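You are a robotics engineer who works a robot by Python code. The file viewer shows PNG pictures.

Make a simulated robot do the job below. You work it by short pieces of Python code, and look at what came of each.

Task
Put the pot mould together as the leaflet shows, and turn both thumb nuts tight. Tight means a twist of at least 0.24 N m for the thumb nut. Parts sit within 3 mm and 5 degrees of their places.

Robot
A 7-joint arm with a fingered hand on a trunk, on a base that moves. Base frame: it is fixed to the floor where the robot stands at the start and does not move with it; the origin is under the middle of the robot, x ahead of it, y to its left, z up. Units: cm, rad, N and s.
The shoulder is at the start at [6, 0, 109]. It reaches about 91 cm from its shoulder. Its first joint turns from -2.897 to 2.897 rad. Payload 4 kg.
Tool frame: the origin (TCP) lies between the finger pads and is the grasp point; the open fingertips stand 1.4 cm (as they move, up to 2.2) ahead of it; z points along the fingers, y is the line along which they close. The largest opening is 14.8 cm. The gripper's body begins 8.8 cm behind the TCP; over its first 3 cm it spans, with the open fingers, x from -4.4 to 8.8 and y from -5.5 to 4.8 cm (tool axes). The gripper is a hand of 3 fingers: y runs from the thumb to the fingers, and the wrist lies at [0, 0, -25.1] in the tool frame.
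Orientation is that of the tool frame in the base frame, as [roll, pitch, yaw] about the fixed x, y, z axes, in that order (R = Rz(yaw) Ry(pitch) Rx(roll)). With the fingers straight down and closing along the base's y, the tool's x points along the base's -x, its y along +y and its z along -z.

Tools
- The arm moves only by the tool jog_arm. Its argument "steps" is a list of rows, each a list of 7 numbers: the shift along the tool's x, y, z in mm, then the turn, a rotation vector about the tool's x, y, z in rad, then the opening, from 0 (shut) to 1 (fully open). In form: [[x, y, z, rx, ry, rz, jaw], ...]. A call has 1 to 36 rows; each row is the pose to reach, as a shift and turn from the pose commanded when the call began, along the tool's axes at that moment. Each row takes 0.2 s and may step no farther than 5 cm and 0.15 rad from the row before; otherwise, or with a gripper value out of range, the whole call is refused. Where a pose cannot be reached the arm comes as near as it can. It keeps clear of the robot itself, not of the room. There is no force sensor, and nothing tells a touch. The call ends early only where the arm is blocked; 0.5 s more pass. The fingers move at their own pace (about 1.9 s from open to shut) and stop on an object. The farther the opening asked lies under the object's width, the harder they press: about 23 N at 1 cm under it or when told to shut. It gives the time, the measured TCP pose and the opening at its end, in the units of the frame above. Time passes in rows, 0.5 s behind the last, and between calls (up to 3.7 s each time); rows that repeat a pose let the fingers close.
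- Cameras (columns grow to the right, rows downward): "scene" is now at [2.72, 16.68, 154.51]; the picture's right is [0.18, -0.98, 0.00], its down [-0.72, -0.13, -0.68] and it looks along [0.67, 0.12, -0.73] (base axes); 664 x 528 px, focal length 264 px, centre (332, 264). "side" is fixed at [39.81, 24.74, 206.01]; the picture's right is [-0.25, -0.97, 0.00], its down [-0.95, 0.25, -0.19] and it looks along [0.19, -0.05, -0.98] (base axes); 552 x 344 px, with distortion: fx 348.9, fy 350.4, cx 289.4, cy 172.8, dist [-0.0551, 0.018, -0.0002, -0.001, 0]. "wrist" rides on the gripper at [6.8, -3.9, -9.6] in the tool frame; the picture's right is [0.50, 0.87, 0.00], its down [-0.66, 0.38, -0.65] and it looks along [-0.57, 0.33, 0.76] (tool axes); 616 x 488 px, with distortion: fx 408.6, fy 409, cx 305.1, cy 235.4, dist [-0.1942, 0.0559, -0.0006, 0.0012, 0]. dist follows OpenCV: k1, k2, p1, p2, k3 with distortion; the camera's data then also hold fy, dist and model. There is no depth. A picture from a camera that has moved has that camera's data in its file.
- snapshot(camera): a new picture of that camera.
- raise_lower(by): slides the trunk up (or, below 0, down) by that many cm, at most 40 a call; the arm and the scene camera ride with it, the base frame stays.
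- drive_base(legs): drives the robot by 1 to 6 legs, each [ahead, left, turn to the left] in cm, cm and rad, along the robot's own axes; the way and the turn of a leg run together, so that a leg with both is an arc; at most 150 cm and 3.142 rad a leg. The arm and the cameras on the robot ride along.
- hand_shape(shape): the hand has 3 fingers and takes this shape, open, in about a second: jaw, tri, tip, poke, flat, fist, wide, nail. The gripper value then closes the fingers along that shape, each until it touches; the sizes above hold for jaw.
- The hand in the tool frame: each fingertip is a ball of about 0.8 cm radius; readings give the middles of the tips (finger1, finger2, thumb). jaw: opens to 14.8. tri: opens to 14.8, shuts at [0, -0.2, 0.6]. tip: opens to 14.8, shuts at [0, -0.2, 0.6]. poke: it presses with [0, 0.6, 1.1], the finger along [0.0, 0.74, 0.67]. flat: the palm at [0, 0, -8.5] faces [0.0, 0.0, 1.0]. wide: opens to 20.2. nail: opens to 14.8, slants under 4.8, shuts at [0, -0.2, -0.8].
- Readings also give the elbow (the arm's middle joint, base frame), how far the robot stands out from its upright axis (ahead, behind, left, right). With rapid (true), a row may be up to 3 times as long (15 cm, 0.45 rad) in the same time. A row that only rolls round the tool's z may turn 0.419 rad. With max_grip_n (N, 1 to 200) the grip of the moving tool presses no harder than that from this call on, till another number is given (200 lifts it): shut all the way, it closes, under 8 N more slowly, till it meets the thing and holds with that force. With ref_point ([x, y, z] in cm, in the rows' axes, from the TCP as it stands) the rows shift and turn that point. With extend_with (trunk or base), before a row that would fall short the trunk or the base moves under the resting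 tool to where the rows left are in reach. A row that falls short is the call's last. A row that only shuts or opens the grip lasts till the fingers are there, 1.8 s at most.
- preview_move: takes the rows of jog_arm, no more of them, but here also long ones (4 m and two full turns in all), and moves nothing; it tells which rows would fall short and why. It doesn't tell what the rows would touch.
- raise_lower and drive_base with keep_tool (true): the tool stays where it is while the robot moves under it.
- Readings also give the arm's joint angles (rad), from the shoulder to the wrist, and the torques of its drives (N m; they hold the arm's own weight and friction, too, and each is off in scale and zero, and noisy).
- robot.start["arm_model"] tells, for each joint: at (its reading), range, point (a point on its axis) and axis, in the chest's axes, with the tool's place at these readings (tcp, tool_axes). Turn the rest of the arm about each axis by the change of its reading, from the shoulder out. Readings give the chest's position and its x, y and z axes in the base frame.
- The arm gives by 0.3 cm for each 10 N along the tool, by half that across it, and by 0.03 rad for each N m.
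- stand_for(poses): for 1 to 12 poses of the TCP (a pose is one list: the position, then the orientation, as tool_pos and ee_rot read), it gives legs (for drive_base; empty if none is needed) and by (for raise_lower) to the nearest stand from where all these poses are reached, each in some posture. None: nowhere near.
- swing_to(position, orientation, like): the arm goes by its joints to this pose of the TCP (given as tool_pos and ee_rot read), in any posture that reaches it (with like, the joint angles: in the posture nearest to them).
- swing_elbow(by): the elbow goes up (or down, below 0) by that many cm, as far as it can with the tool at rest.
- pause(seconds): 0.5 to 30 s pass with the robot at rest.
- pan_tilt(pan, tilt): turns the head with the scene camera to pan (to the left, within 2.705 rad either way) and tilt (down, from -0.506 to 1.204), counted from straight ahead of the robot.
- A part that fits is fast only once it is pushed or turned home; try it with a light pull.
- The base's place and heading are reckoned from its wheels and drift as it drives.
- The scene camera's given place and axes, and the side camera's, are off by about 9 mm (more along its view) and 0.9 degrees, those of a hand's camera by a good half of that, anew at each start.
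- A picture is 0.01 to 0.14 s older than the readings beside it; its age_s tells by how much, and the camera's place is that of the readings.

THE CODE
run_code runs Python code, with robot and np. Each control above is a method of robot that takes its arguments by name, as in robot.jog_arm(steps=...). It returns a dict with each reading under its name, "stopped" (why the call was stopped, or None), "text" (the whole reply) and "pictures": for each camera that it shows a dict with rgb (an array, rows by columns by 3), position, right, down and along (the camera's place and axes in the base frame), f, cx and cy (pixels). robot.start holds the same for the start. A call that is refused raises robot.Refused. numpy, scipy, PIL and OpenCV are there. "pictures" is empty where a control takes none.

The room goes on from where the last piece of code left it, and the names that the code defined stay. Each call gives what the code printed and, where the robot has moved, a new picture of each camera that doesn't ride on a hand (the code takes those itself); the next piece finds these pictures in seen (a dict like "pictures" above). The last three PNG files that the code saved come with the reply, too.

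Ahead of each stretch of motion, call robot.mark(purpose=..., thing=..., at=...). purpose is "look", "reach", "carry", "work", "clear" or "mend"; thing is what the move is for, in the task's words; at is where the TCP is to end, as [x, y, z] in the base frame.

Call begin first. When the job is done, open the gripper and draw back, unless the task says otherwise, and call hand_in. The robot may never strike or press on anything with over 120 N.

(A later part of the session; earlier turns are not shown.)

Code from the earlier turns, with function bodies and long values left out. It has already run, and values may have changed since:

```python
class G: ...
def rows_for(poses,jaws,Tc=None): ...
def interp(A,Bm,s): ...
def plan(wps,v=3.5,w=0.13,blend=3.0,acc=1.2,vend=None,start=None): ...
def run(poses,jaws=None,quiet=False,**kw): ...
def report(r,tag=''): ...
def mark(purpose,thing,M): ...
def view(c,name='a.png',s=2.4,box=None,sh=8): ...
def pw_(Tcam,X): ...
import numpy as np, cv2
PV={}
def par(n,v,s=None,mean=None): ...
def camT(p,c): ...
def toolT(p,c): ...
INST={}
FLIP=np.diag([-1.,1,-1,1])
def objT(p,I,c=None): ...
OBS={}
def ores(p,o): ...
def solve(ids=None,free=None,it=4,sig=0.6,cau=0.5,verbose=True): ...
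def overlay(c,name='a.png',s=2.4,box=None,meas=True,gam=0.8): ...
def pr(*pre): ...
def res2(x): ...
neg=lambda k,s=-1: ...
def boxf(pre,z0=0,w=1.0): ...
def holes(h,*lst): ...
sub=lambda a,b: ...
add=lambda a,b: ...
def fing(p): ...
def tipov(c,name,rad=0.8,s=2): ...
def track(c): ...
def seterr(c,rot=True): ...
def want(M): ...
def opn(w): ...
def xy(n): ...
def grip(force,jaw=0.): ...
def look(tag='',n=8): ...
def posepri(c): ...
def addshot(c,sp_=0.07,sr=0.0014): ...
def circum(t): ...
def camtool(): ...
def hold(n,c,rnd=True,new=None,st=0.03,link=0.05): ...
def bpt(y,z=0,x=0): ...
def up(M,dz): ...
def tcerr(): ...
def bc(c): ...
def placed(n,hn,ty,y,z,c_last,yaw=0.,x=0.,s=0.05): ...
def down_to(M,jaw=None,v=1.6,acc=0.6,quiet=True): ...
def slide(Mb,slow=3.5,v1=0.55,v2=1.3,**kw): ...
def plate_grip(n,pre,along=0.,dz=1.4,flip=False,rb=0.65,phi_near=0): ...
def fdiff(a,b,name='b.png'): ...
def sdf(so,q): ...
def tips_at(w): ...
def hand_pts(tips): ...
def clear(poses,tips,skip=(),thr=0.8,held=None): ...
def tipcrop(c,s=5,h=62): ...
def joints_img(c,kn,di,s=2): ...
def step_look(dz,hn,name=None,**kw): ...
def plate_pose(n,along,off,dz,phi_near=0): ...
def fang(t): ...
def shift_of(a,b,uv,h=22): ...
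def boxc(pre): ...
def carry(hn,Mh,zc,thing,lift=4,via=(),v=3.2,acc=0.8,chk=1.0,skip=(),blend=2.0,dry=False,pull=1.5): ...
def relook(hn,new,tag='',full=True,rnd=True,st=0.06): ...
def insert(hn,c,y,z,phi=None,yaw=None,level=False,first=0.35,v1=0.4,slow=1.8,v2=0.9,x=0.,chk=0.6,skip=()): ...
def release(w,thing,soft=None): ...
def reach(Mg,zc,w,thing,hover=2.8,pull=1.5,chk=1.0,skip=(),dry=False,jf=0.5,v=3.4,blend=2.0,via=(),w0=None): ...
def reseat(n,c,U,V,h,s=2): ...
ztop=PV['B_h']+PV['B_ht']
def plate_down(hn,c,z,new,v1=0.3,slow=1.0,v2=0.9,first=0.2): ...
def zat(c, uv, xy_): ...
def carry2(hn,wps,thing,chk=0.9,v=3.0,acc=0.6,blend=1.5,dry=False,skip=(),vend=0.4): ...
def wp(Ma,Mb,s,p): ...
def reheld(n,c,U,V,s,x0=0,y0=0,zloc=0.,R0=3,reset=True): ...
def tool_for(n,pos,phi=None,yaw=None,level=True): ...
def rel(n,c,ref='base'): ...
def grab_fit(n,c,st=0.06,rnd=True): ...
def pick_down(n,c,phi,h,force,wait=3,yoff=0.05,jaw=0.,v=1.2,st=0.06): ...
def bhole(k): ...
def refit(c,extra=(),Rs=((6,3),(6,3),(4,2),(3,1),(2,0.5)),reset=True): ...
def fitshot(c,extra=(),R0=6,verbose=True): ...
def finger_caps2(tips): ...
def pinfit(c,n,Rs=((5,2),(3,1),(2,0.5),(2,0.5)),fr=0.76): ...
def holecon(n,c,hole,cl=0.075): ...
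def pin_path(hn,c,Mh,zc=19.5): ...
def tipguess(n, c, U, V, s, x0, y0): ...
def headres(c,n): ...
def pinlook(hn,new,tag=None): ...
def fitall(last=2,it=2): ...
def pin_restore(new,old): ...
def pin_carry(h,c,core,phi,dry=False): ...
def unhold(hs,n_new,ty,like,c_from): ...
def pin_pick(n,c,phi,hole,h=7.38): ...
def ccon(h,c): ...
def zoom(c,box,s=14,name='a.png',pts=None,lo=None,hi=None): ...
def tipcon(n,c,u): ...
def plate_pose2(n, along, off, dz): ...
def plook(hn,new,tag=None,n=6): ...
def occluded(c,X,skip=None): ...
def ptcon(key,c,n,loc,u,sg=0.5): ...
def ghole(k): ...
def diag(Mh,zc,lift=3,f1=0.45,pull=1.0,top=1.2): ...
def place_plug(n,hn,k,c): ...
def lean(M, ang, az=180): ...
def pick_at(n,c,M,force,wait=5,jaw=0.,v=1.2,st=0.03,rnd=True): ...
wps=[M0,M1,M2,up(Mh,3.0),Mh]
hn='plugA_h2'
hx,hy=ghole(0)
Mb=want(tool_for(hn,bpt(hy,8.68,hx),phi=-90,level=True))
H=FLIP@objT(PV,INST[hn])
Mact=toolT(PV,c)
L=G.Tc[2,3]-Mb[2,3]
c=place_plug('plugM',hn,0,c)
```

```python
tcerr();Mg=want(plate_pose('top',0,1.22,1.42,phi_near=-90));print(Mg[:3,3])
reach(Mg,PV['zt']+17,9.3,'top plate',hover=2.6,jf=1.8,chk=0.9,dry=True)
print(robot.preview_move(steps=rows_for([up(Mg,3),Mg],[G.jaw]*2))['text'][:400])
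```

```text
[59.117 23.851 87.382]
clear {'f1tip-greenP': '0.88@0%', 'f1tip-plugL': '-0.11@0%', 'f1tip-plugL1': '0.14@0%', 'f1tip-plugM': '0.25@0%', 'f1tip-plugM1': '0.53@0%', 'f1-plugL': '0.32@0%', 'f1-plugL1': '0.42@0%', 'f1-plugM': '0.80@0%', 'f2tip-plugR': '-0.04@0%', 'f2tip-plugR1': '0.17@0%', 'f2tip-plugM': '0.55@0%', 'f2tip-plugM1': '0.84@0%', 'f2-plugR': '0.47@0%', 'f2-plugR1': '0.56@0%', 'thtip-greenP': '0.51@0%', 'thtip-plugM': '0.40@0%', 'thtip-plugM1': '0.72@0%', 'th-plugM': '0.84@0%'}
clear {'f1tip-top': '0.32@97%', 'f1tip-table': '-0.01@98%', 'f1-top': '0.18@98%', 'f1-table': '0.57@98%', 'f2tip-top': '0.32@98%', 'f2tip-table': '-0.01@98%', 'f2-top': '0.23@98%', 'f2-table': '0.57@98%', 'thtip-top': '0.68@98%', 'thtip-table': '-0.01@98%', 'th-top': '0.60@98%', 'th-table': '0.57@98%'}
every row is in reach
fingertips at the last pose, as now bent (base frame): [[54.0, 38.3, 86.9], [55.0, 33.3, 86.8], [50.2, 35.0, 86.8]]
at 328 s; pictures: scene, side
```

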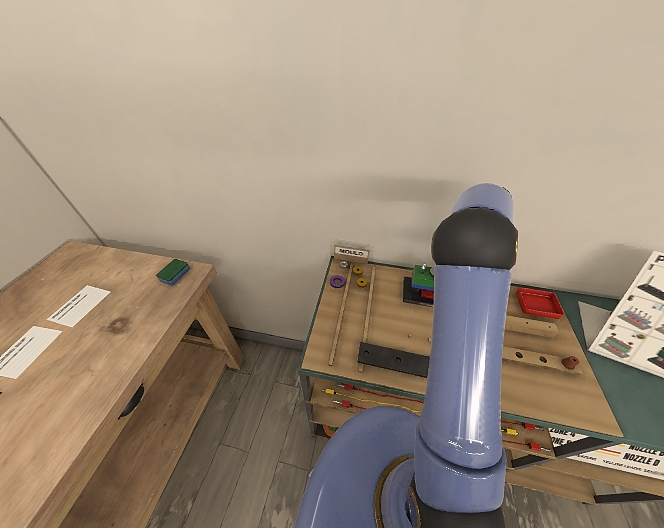

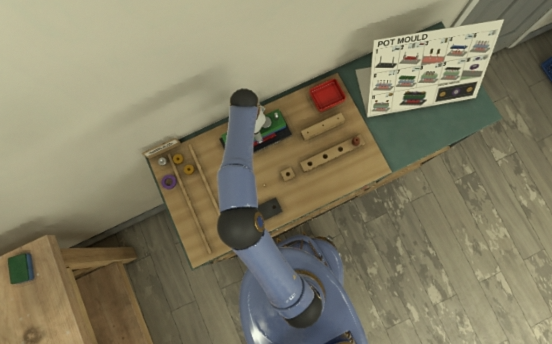

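```python
reach(Mg,PV['zt']+17,9.3,'top plate',hover=2.4,jf=1.8,chk=-0.2)
c=look('top hover');fitshot(c,['top']);fitall(1,2);pr('top.','tp_');track(c);overlay(c,'a.png',s=2.0,meas=True)
```

```text
clear {}
clear {}
 t 331.4 pos [59.16 23.98 89.68] err [ 0.05  0.13 -0.1 ] [-0.003 -0.003 -0.   ] w 9.35 tips [[4.72, 2.67, 0.56], [-4.67, 2.69, 0.58], [-0.04, -5.34, 0.59]] stop None
fit n 43337 median 0.24 px >1px 0.08
top. x=57.929(12) y=23.936(12) z=86.449(39) a=-0.015(1) tx=0.042(1) ty=0.001(3)
tp_ L=20.973(16) W=5.563(9) h=0.929(23) r1=0.635(4) r2=0.713(7)
143 top hover tool [59.15 24.06 89.69] -Tc [ 0.03  0.21 -0.09] [-2.2  0.7  0.4] -Tm [-0.01  0.08  0.01]
at 331 s; pictures: scene, side, a.png
```

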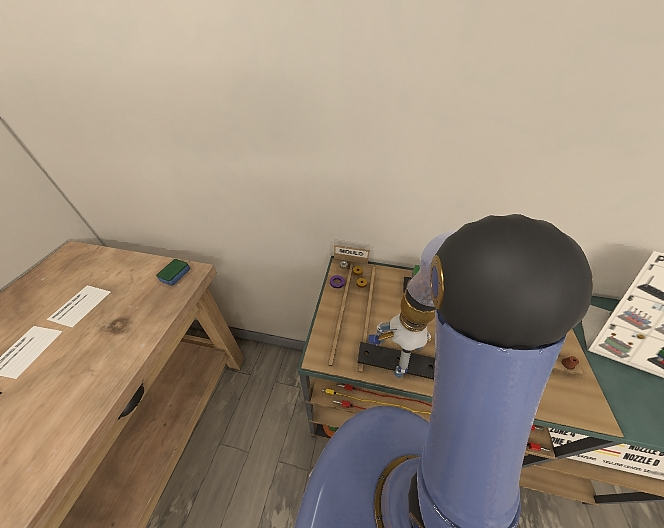

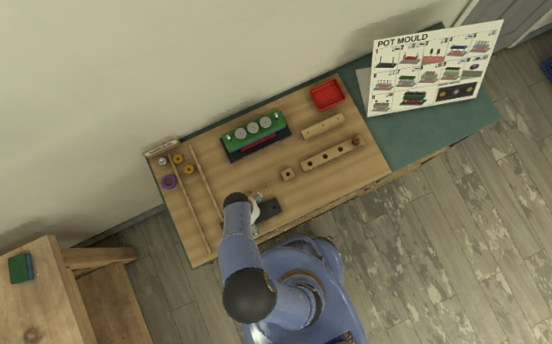

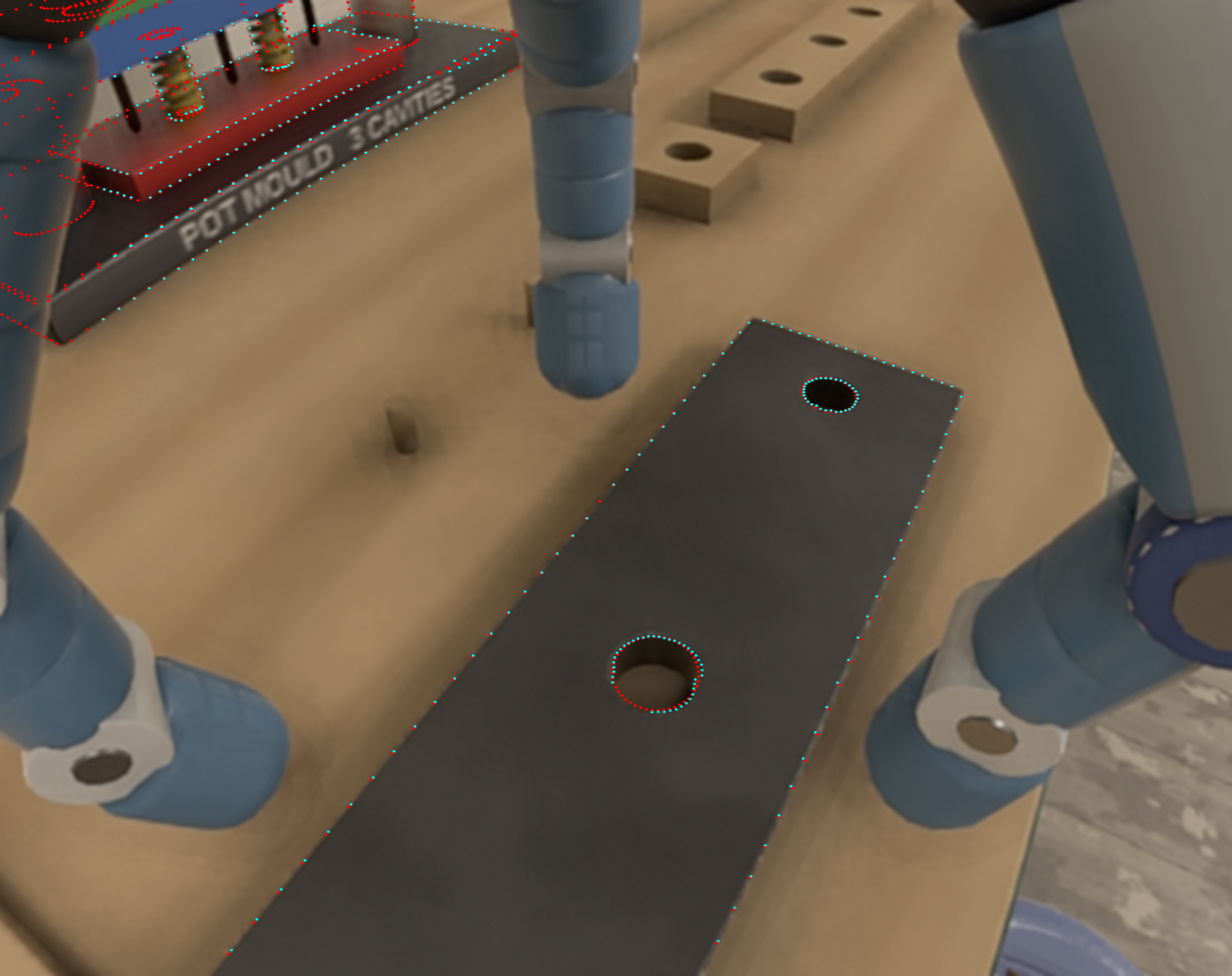

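```python
seterr(c);Mg=want(plate_pose('top',0,1.22,1.40,phi_near=-90))
ps,_=plan([Mg],v=0.9,acc=0.45,vend=0.25)
run(ps+[Mg]*7,[G.jaw]*len(ps)+[opn(6.2)]*7,max_grip_n=23)
c=look('top grip');c['load']=True;posepri(c);grab_fit('top',c,st=0.03,rnd=False);track(c);print(G.last['joint torques']);rel('top_h',c);overlay(c,'a.png',s=2.0,meas=True)
```

```text
t 334.8 pos [59.24 23.82 87.58] err [0.13 0.11 0.1 ] [-0.003 -0.002 -0.   ] w 6.65 tips [[2.95, 1.92, 0.48], [-2.84, 2.02, 0.48], [-0.01, -4.63, 0.59]] stop None
top_h. x=-0.035(17) y=-1.264(8) z=-1.107(19) a=1.567(1) tx=-0.004(4) ty=0.040(1)
144 top grip tool [59.12 23.85 87.54] -Tc [0.   0.15 0.06] [-3.7 -0.6  0.2] -Tm [-0.13  0.04 -0.04]
[0.0, -5.81, -0.58, -4.3, -0.01, 0.28, -0.1]
top_h in base [-25.244  13.138   0.44 ] anchor  rot [0.039 0.003] yaw -0.0052
at 335 s; pictures: scene, side, a.png
```

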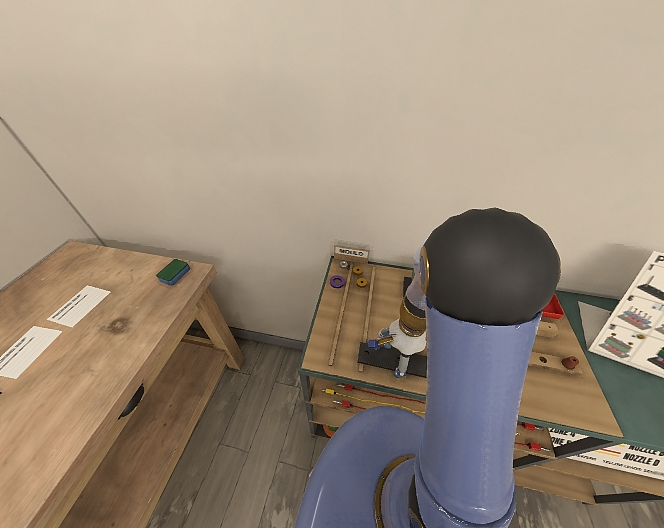

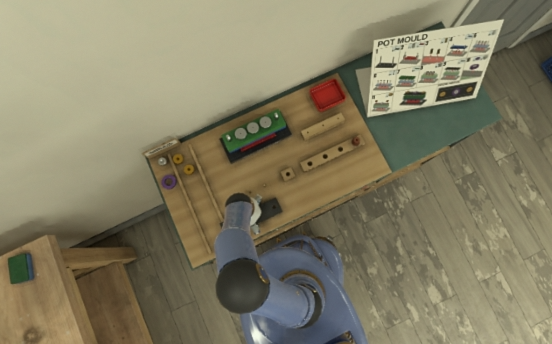

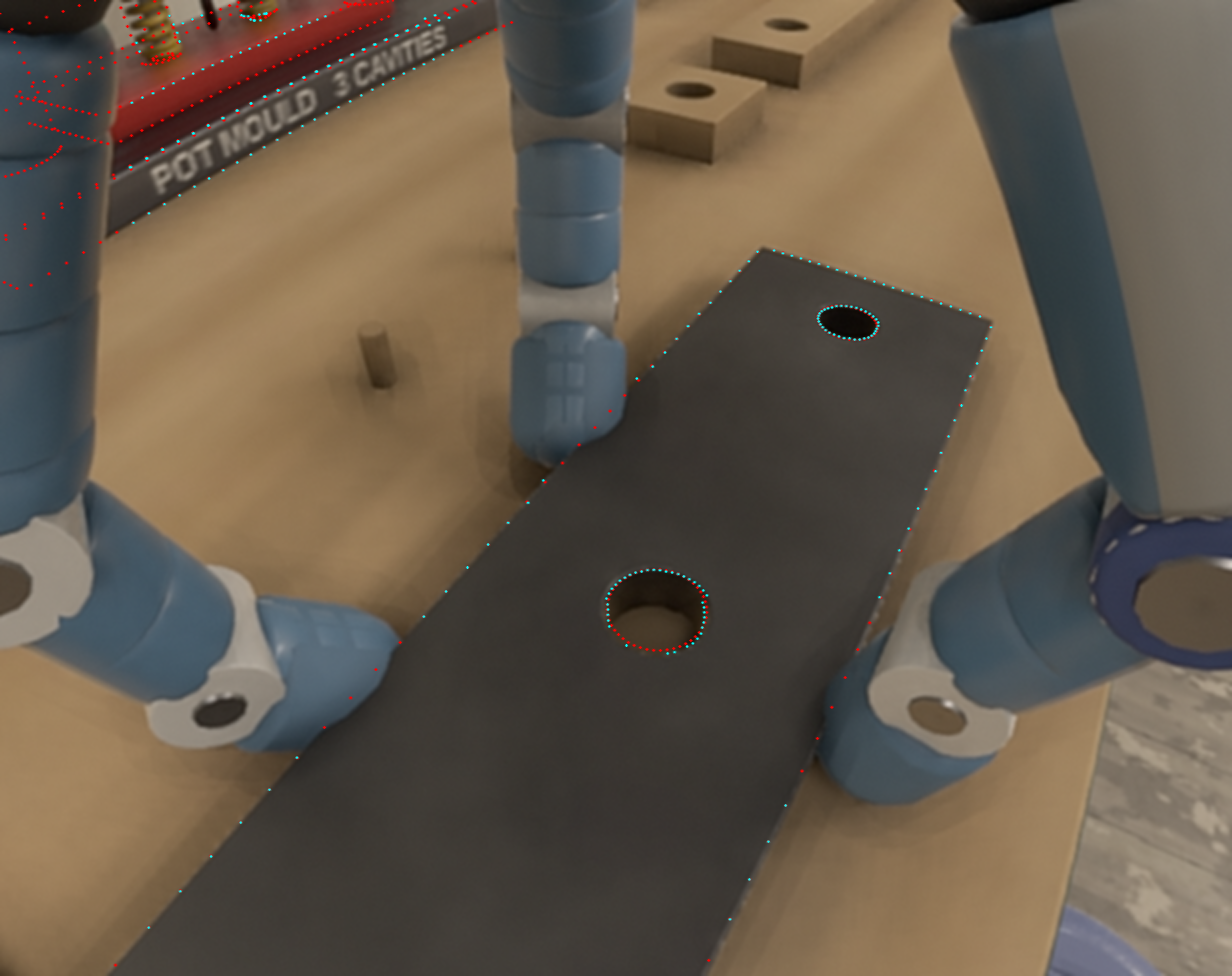

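```python
mark('carry','top plate',bpt(0,16))
M=G.Tc.copy();run([up(M,0.2),up(M,0.5),up(M,0.85)])
c=plook('top_h','top_h2')
```

```text
t 335.8 pos [59.15 23.76 88.39] err [0.03 0.05 0.06] [-0.003 -0.004 -0.   ] w 6.65 tips [[2.95, 1.92, 0.48], [-2.84, 2.02, 0.48], [-0.01, -4.63, 0.59]] stop None
145 top_h2 tool [59.05 23.78 88.35] -Tc [-0.07  0.07  0.02] [-3.6 -1.5 -0.4] -Tm [-0.1   0.02 -0.04]
top_h2. x=-0.044(20) y=-1.305(12) z=-1.103(25) a=1.566(1) tx=-0.000(4) ty=0.035(2)
top_h2 in base [-25.353  13.07    1.254] anchor  rot [ 0.034 -0.002] yaw -0.0073
[-0.39, -6.74, -1.1, -6.5, -0.15, 0.06, -0.06] 335.8
at 336 s; pictures: scene, side
```

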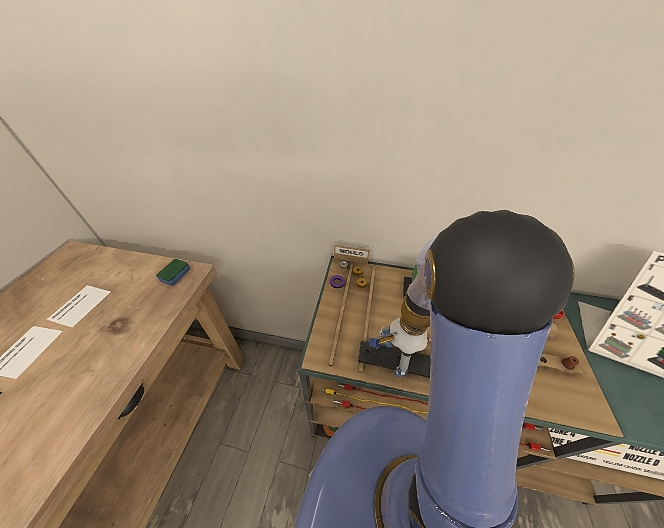

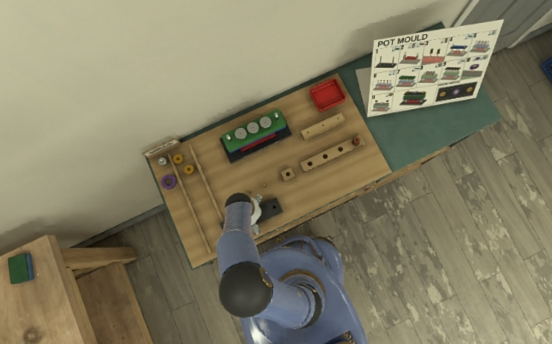

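```python
hn='top_h2';tcerr();G.e=G.e+[0.03,0.08,-0.03]
Mh=want(tool_for(hn,bpt(0,ztop+0.7),yaw=PV['base.a'],level=True))
A=G.Tc.copy();M0=up(A,4);M1=interp(A,Mh,0.35);M1[2,3]=Mh[2,3]-2.5;M2=interp(A,Mh,0.66);M2[2,3]=Mh[2,3]+1.9;M3=interp(A,Mh,0.97);M3[2,3]=Mh[2,3]+2.1
wps=[M0,M1,M2,M3,up(Mh,1.0),Mh]
carry2(hn,wps,'top plate',chk=1.2,v=2.2,acc=0.4,blend=2.0,dry=True)
carry2(hn,wps,'top plate',chk=0.3,v=2.2,acc=0.4,blend=2.0)
c=plook(hn,'top_h3');overlay(c,'a.png',s=2.0,meas=True)
```

```text
clear {'HELD-base2': '0.76@98%', 'HELD-base4': '0.76@98%'}
clear {}
 t 340.5 pos [ 84.26  10.33 101.86] err [0.11 0.08 0.03] [-0.003 -0.     0.002] w 6.69 tips [[2.95, 1.92, 0.48], [-2.84, 2.02, 0.48], [0.01, -4.72, 0.58]] stop None
146 top_h3 tool [ 84.15  10.3  101.83] -Tc [ 0.    0.06 -0.  ] [-4.6  1.1  2.9] -Tm [-0.11 -0.02 -0.03]
top_h3. x=-0.046(17) y=-1.303(8) z=-1.141(20) a=1.563(1) tx=-0.002(5) ty=0.031(2)
top_h3 in base [-0.063 -0.106 14.694] anchor  rot [-0.008  0.002] yaw 0.0006
[-0.51, -14.25, -2.86, -9.13, -0.16, -0.18, -0.09] 340.5
at 341 s; pictures: scene, side, a.png
```

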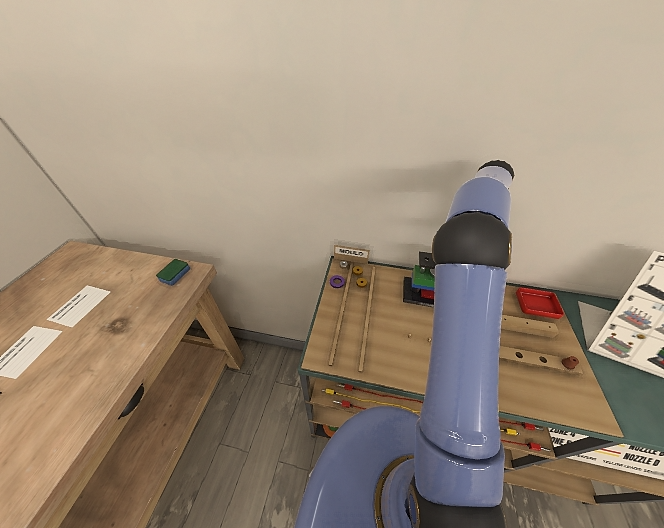

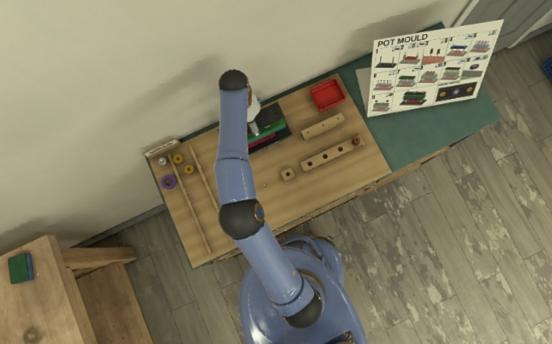

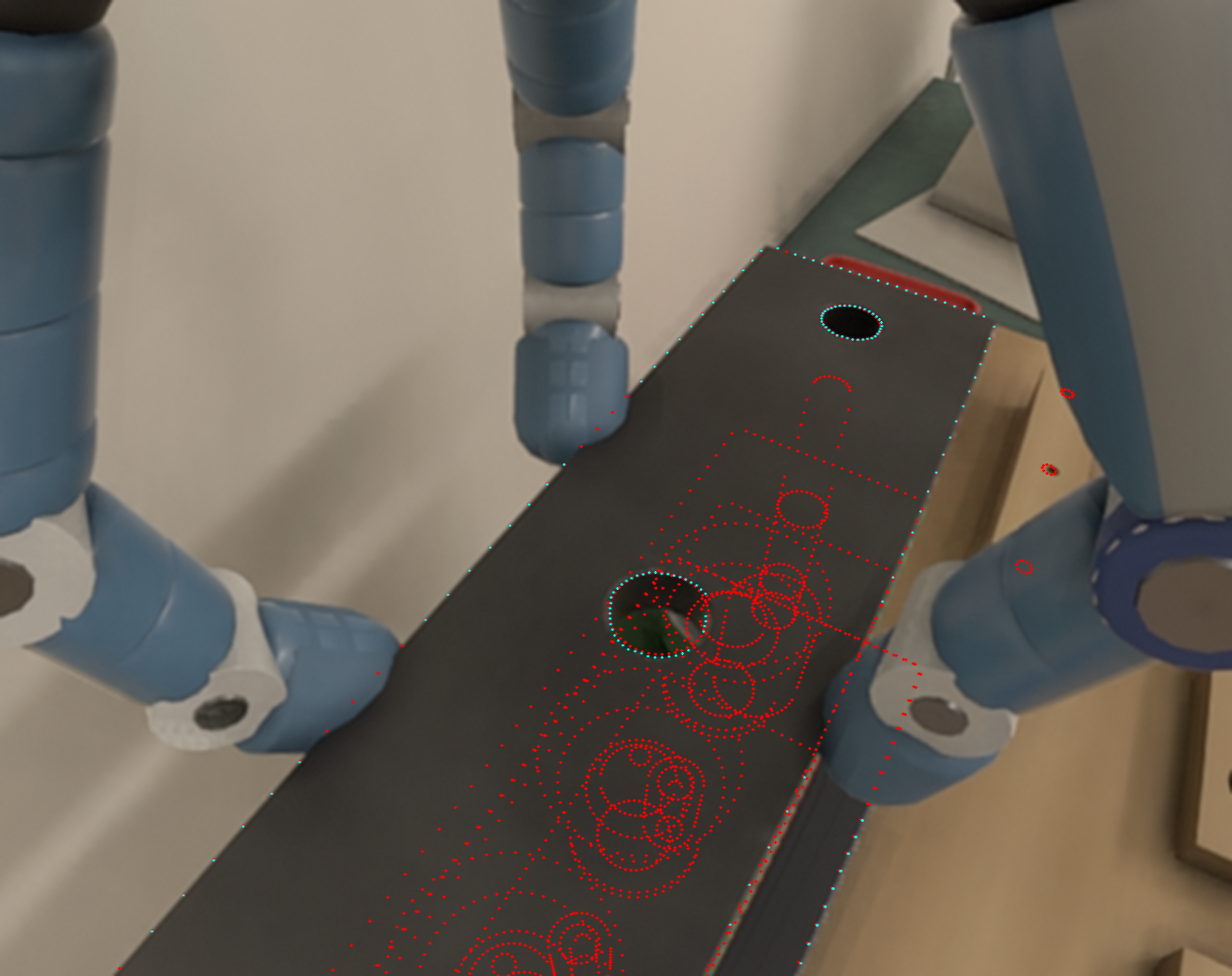

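```python
hn='top_h3';seterr(c);G.e[1]+=0.04
Mb=want(tool_for(hn,bpt(0,12.5),yaw=PV['base.a'],level=True));Ma=Mb.copy();Ma[2,3]=G.Tc[2,3]-0.3
run([Ma]+[interp(Ma,Mb,q) for q in (0.13,0.28,0.45,0.65,0.85,1.0)])
c=plook(hn,'top_h4');overlay(c,'a.png',s=2.0,meas=True)
```

```text
t 342.2 pos [84.38 10.44 99.79] err [0.16 0.15 0.15] [-0.002  0.004  0.002] w 6.64 tips [[2.95, 1.92, 0.48], [-2.85, 2.11, 0.57], [0.01, -4.72, 0.58]] stop None
147 top_h4 tool [84.35 10.5  99.75] -Tc [0.13 0.2  0.11] [-3.3  4.   2.4] -Tm [-0.03  0.06 -0.04]
top_h4. x=-0.039(22) y=-1.293(9) z=-1.204(25) a=1.563(1) tx=-0.001(6) ty=0.035(2)
top_h4 in base [ 0.135  0.097 12.553] anchor  rot [0.005 0.003] yaw -0.0009
[-0.16, -14.37, -2.97, -9.12, -0.17, -0.09, -0.09] 342.2
at 342 s; pictures: scene, side, a.png
```

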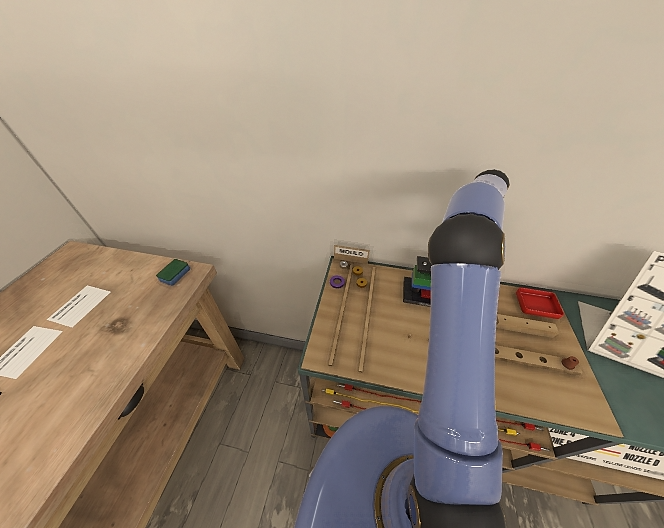

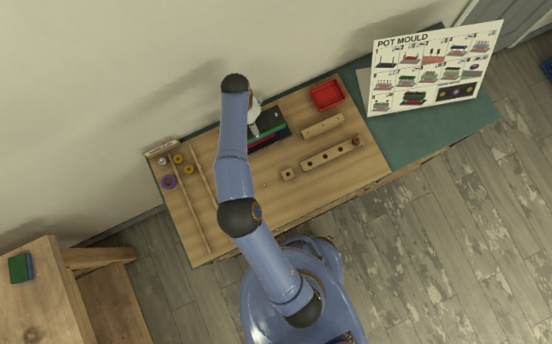

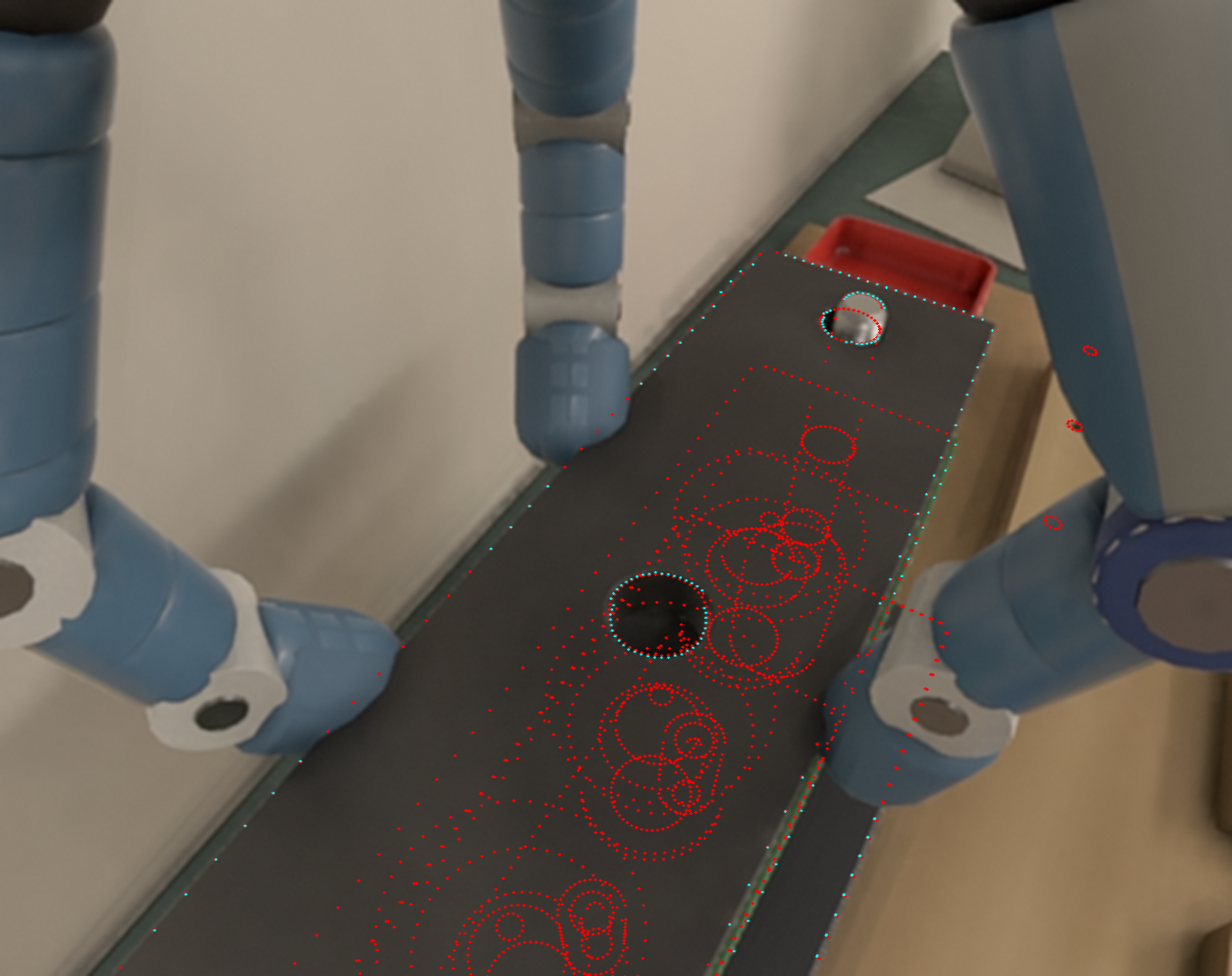

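```python
hn='top_h4'
insert(hn,c,0,11.08,yaw=PV['base.a'],level=True,first=0.15,v1=0.28,slow=3,chk=0.2)
c=plook(hn,'top_h5');overlay(c,'a.png',s=2.0,meas=False)
```

```text
clear {}
 t 343.7 pos [84.14 10.4  98.19] err [0.06 0.19 0.02] [ 0.002 -0.002  0.001] w 6.7 tips [[2.95, 1.92, 0.48], [-2.83, 1.8, 0.53], [0.01, -4.72, 0.58]] stop None
148 top_h5 tool [84.18 10.4  98.29] -Tc [0.1  0.19 0.12] [ 1.4 -1.2  3. ] -Tm [ 0.04 -0.01  0.1 ]
top_h5. x=-0.096(20) y=-1.335(7) z=-1.060(22) a=1.570(1) tx=-0.006(5) ty=0.032(2)
top_h5 in base [-0.062  0.05  11.229] anchor  rot [ 0.002 -0.   ] yaw 0.007
[-0.21, -12.29, -2.92, -7.83, -0.26, 0.32, -0.07] 343.7
at 344 s; pictures: scene, side, a.png
```

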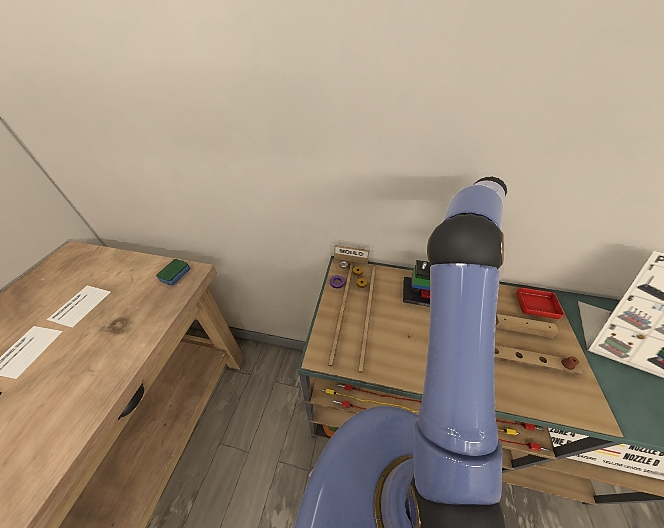

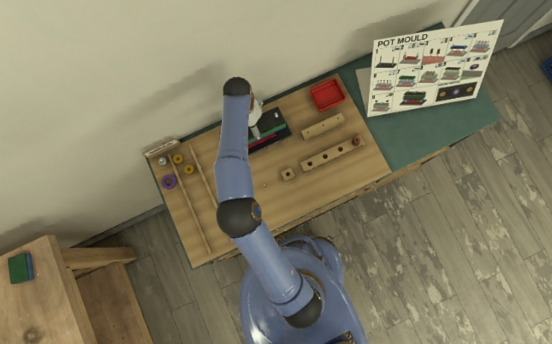

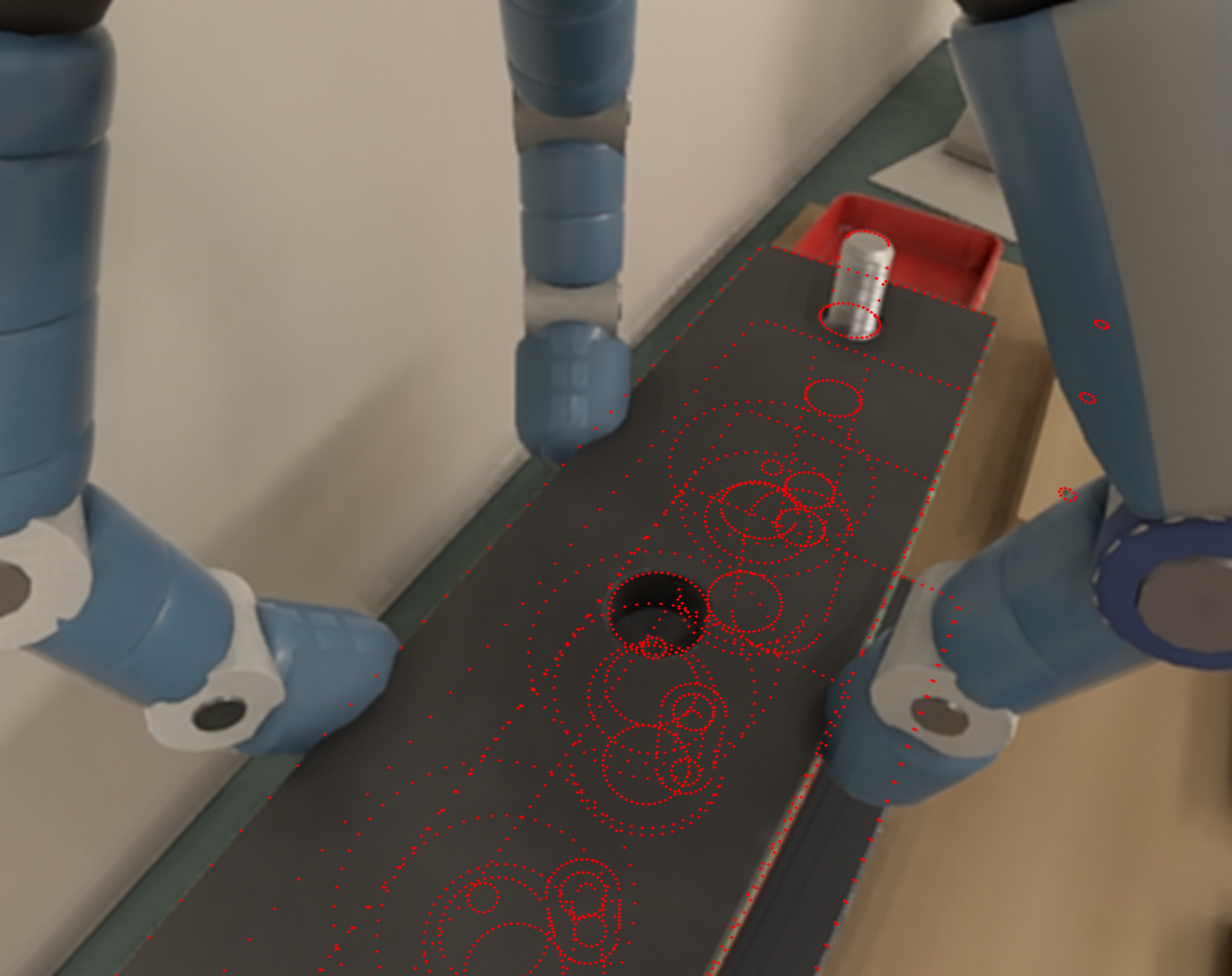

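```python
release(9.4,'top plate')
placed('topP','top_h5','top',0,11.2,c,s=0.04);INST['topP']['tilt']=True;par('topP.tx',0,0.01);par('topP.ty',0,0.01)
c=look('top released');fitshot(c,['topP'],R0=3);fitall(1,2);pr('topP.','tp_','sprue.','su_','ring.','ri_','nut1.','nut2.','nu_');track(c);overlay(c,'a.png',s=2.0,meas=True)
for n in('sprue','ring','nut1','nut2'):
    L=[]
    for i,cc in enumerate(G.shots) if isinstance(G.shots,list) else G.shots.items():
        if cc['cam']!='wrist' or i not in OBS: continue
        X=np.array([[*xy(n),PV['zt']+1]]);Mc=camT(PV,cc);Xc=(X-Mc[:3,3])@Mc[:3,:3];u=pw_(Mc,X)[0]
        if Xc[0,2]>2 and np.hypot(*Xc[0,:2])<1.1*Xc[0,2] and 10<u[0]<606 and 10<u[1]<478 and not occluded(cc,X,INST[n])[0]: L.append((i,round(float(np.linalg.norm(Xc)),0),(615-u[0]).round(),(487-u[1]).round()))
    print(n,[tuple(float(a) for a in l) for l in L])
```

```text
fit n 44596 median 0.24 px >1px 0.09
topP. x=-0.069(17) y=-0.003(28) z=11.180(36) a=0.002(1) tx=0.000(2) ty=-0.001(5)
tp_ L=20.964(13) W=5.553(7) h=0.939(22) r1=0.632(3) r2=0.726(3)
sprue. x=89.359(49) y=43.644(79) a=0.000(100)
su_ r=1.315(43) h=2.058(53)
ring. x=82.023(16) y=44.578(17) a=0.001(100)
ri_ r=2.478(6) ri=1.416(7) h=0.940(9)
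nut1. x=87.850(15) y=38.278(14) a=-0.047(74)
nut2. x=82.661(12) y=36.322(12) a=0.004(98)
nu_ r=1.709(5) h=1.608(9) hk=0.980(13) ri=0.501(4)
149 top released tool [84.16 10.35 98.14] -Tc [ 0.09  0.14 -0.04] [ 1.5 -1.4  1.8] -Tm [-0.06  0.08 -0.  ]
sprue []
ring [(0.0, 78.0, 160.0, 154.0), (14.0, 37.0, 451.0, 135.0), (17.0, 34.0, 460.0, 64.0), (22.0, 28.0, 210.0, 193.0), (23.0, 25.0, 195.0, 129.0)]
nut1 []
nut2 []
at 345 s; pictures: scene, side, a.png
```

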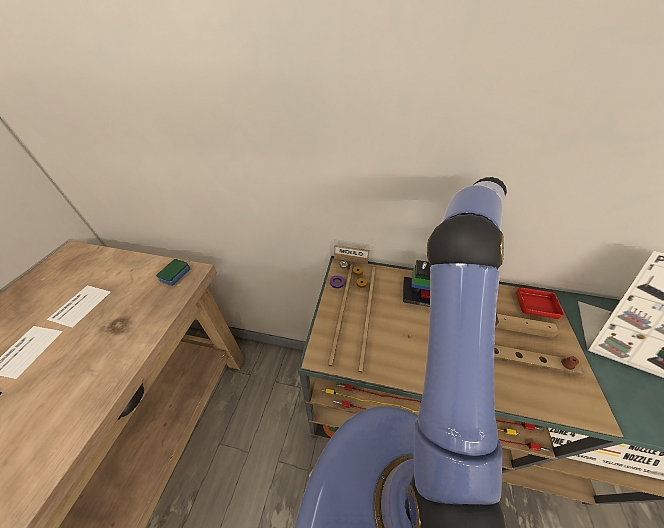

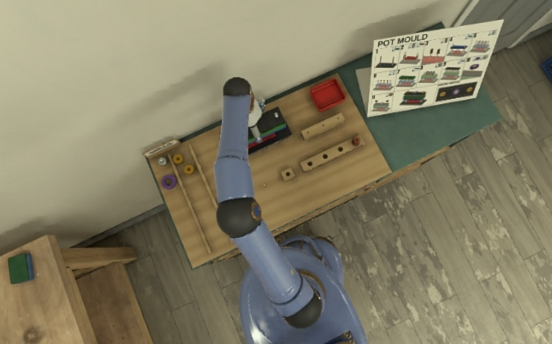

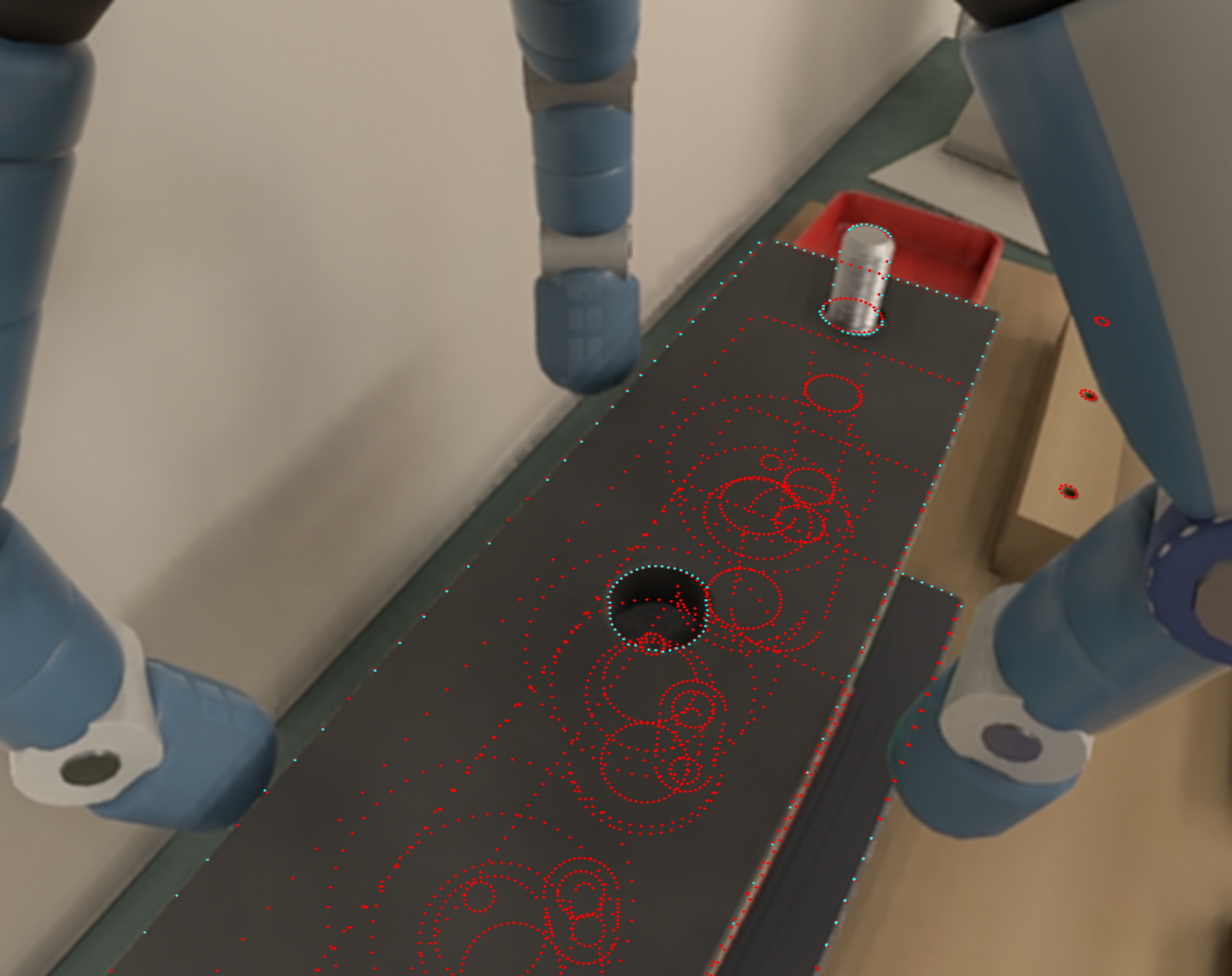

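```python
shots=G.shots if isinstance(G.shots,dict) else dict(enumerate(G.shots))
for n,hh in(('sprue',2.2),('nut1',1.8)):
    L=[]
    for i,cc in shots.items():
        if cc['cam']!='wrist' or i not in OBS: continue
        X=np.array([[*xy(n),PV['zt']+hh]]);Mc=camT(PV,cc);Xc=(X-Mc[:3,3])@Mc[:3,:3];u=pw_(Mc,X)[0]
        if Xc[0,2]>2 and np.hypot(*Xc[0,:2])<1.1*Xc[0,2] and 10<u[0]<606 and 10<u[1]<478 and not occluded(cc,X,INST[n])[0]: L.append((i,round(float(np.linalg.norm(Xc)),0),(615-u[0]).round(),(487-u[1]).round()))
    print(n,[tuple(float(a) for a in l) for l in L])
view(shots[22],'a.png',5,box=(150,80,390,260));view(shots[23],'b.png',5,box=(130,20,370,200));view(shots[93],'c.png',8,box=(0,200,130,370))
```

```text
sprue [(0.0, 82.0, 183.0, 128.0), (10.0, 60.0, 63.0, 180.0), (19.0, 42.0, 172.0, 204.0), (20.0, 40.0, 163.0, 189.0), (21.0, 35.0, 134.0, 84.0), (24.0, 56.0, 101.0, 142.0)]
nut1 [(0.0, 78.0, 204.0, 138.0), (10.0, 57.0, 97.0, 188.0), (13.0, 48.0, 348.0, 124.0), (19.0, 38.0, 190.0, 243.0), (20.0, 36.0, 181.0, 229.0), (21.0, 30.0, 151.0, 118.0), (22.0, 26.0, 340.0, 186.0), (23.0, 23.0, 344.0, 118.0), (24.0, 51.0, 109.0, 168.0)]
at 345 s; pictures: a.png, b.png, c.png
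```

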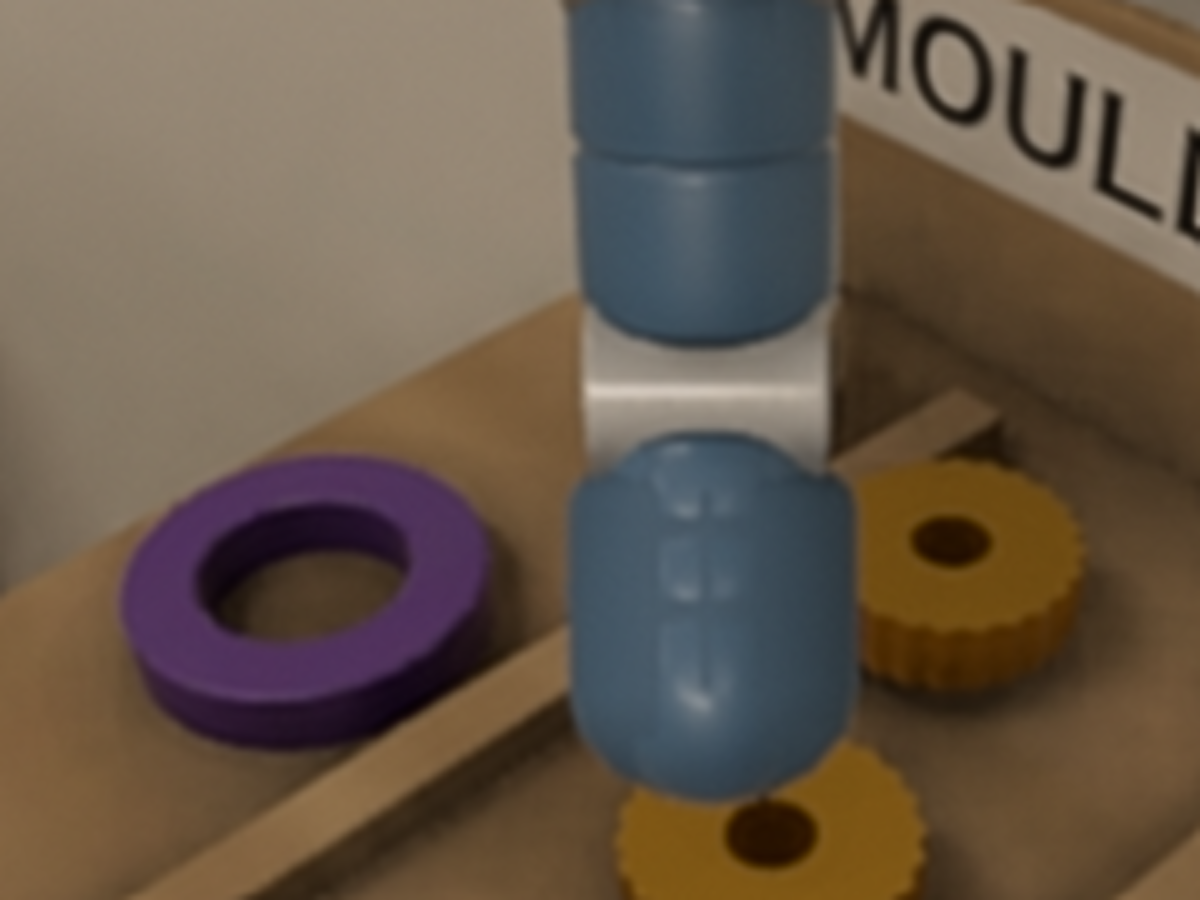

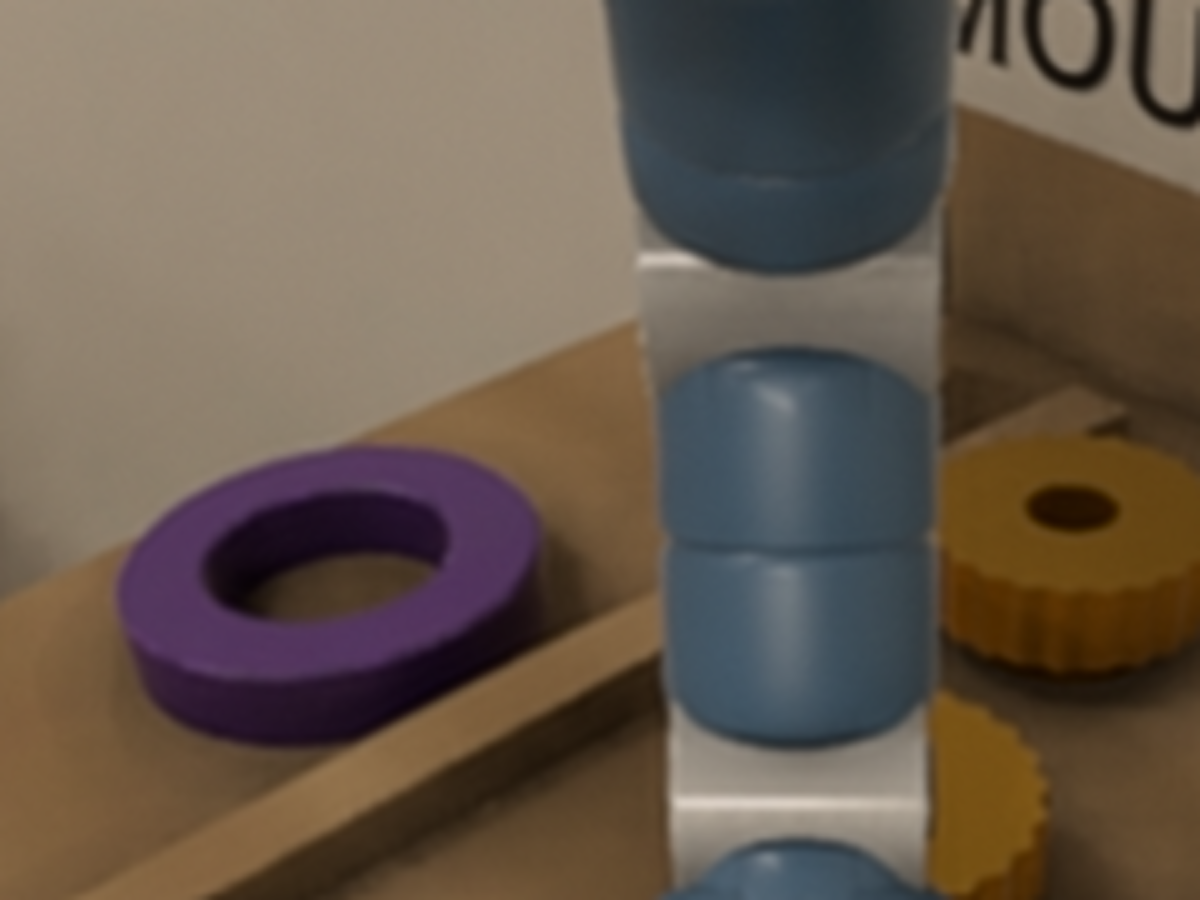

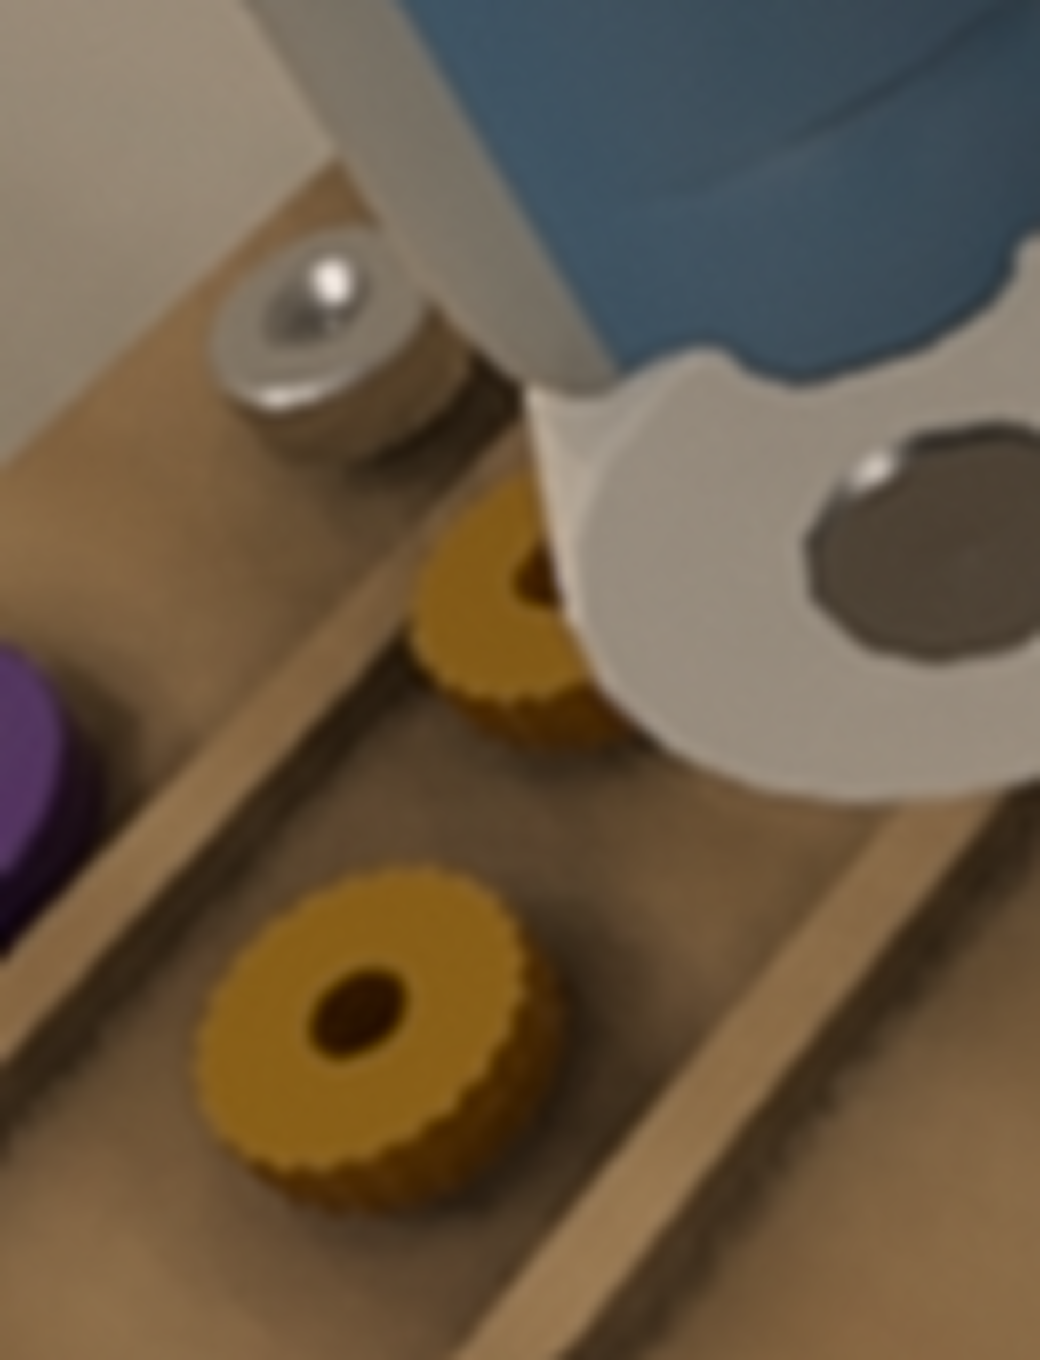

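```python
overlay(shots[21],'a.png',7,box=(70,10,230,160),meas=False);overlay(shots[20],'b.png',7,box=(100,110,260,260),meas=False);overlay(shots[93],'c.png',8,box=(0,200,130,300),meas=False)
print(G.RK)
```

```text
[4.2, 4.9, 6.2, 6.5]
at 345 s; pictures: a.png, b.png, c.png
```

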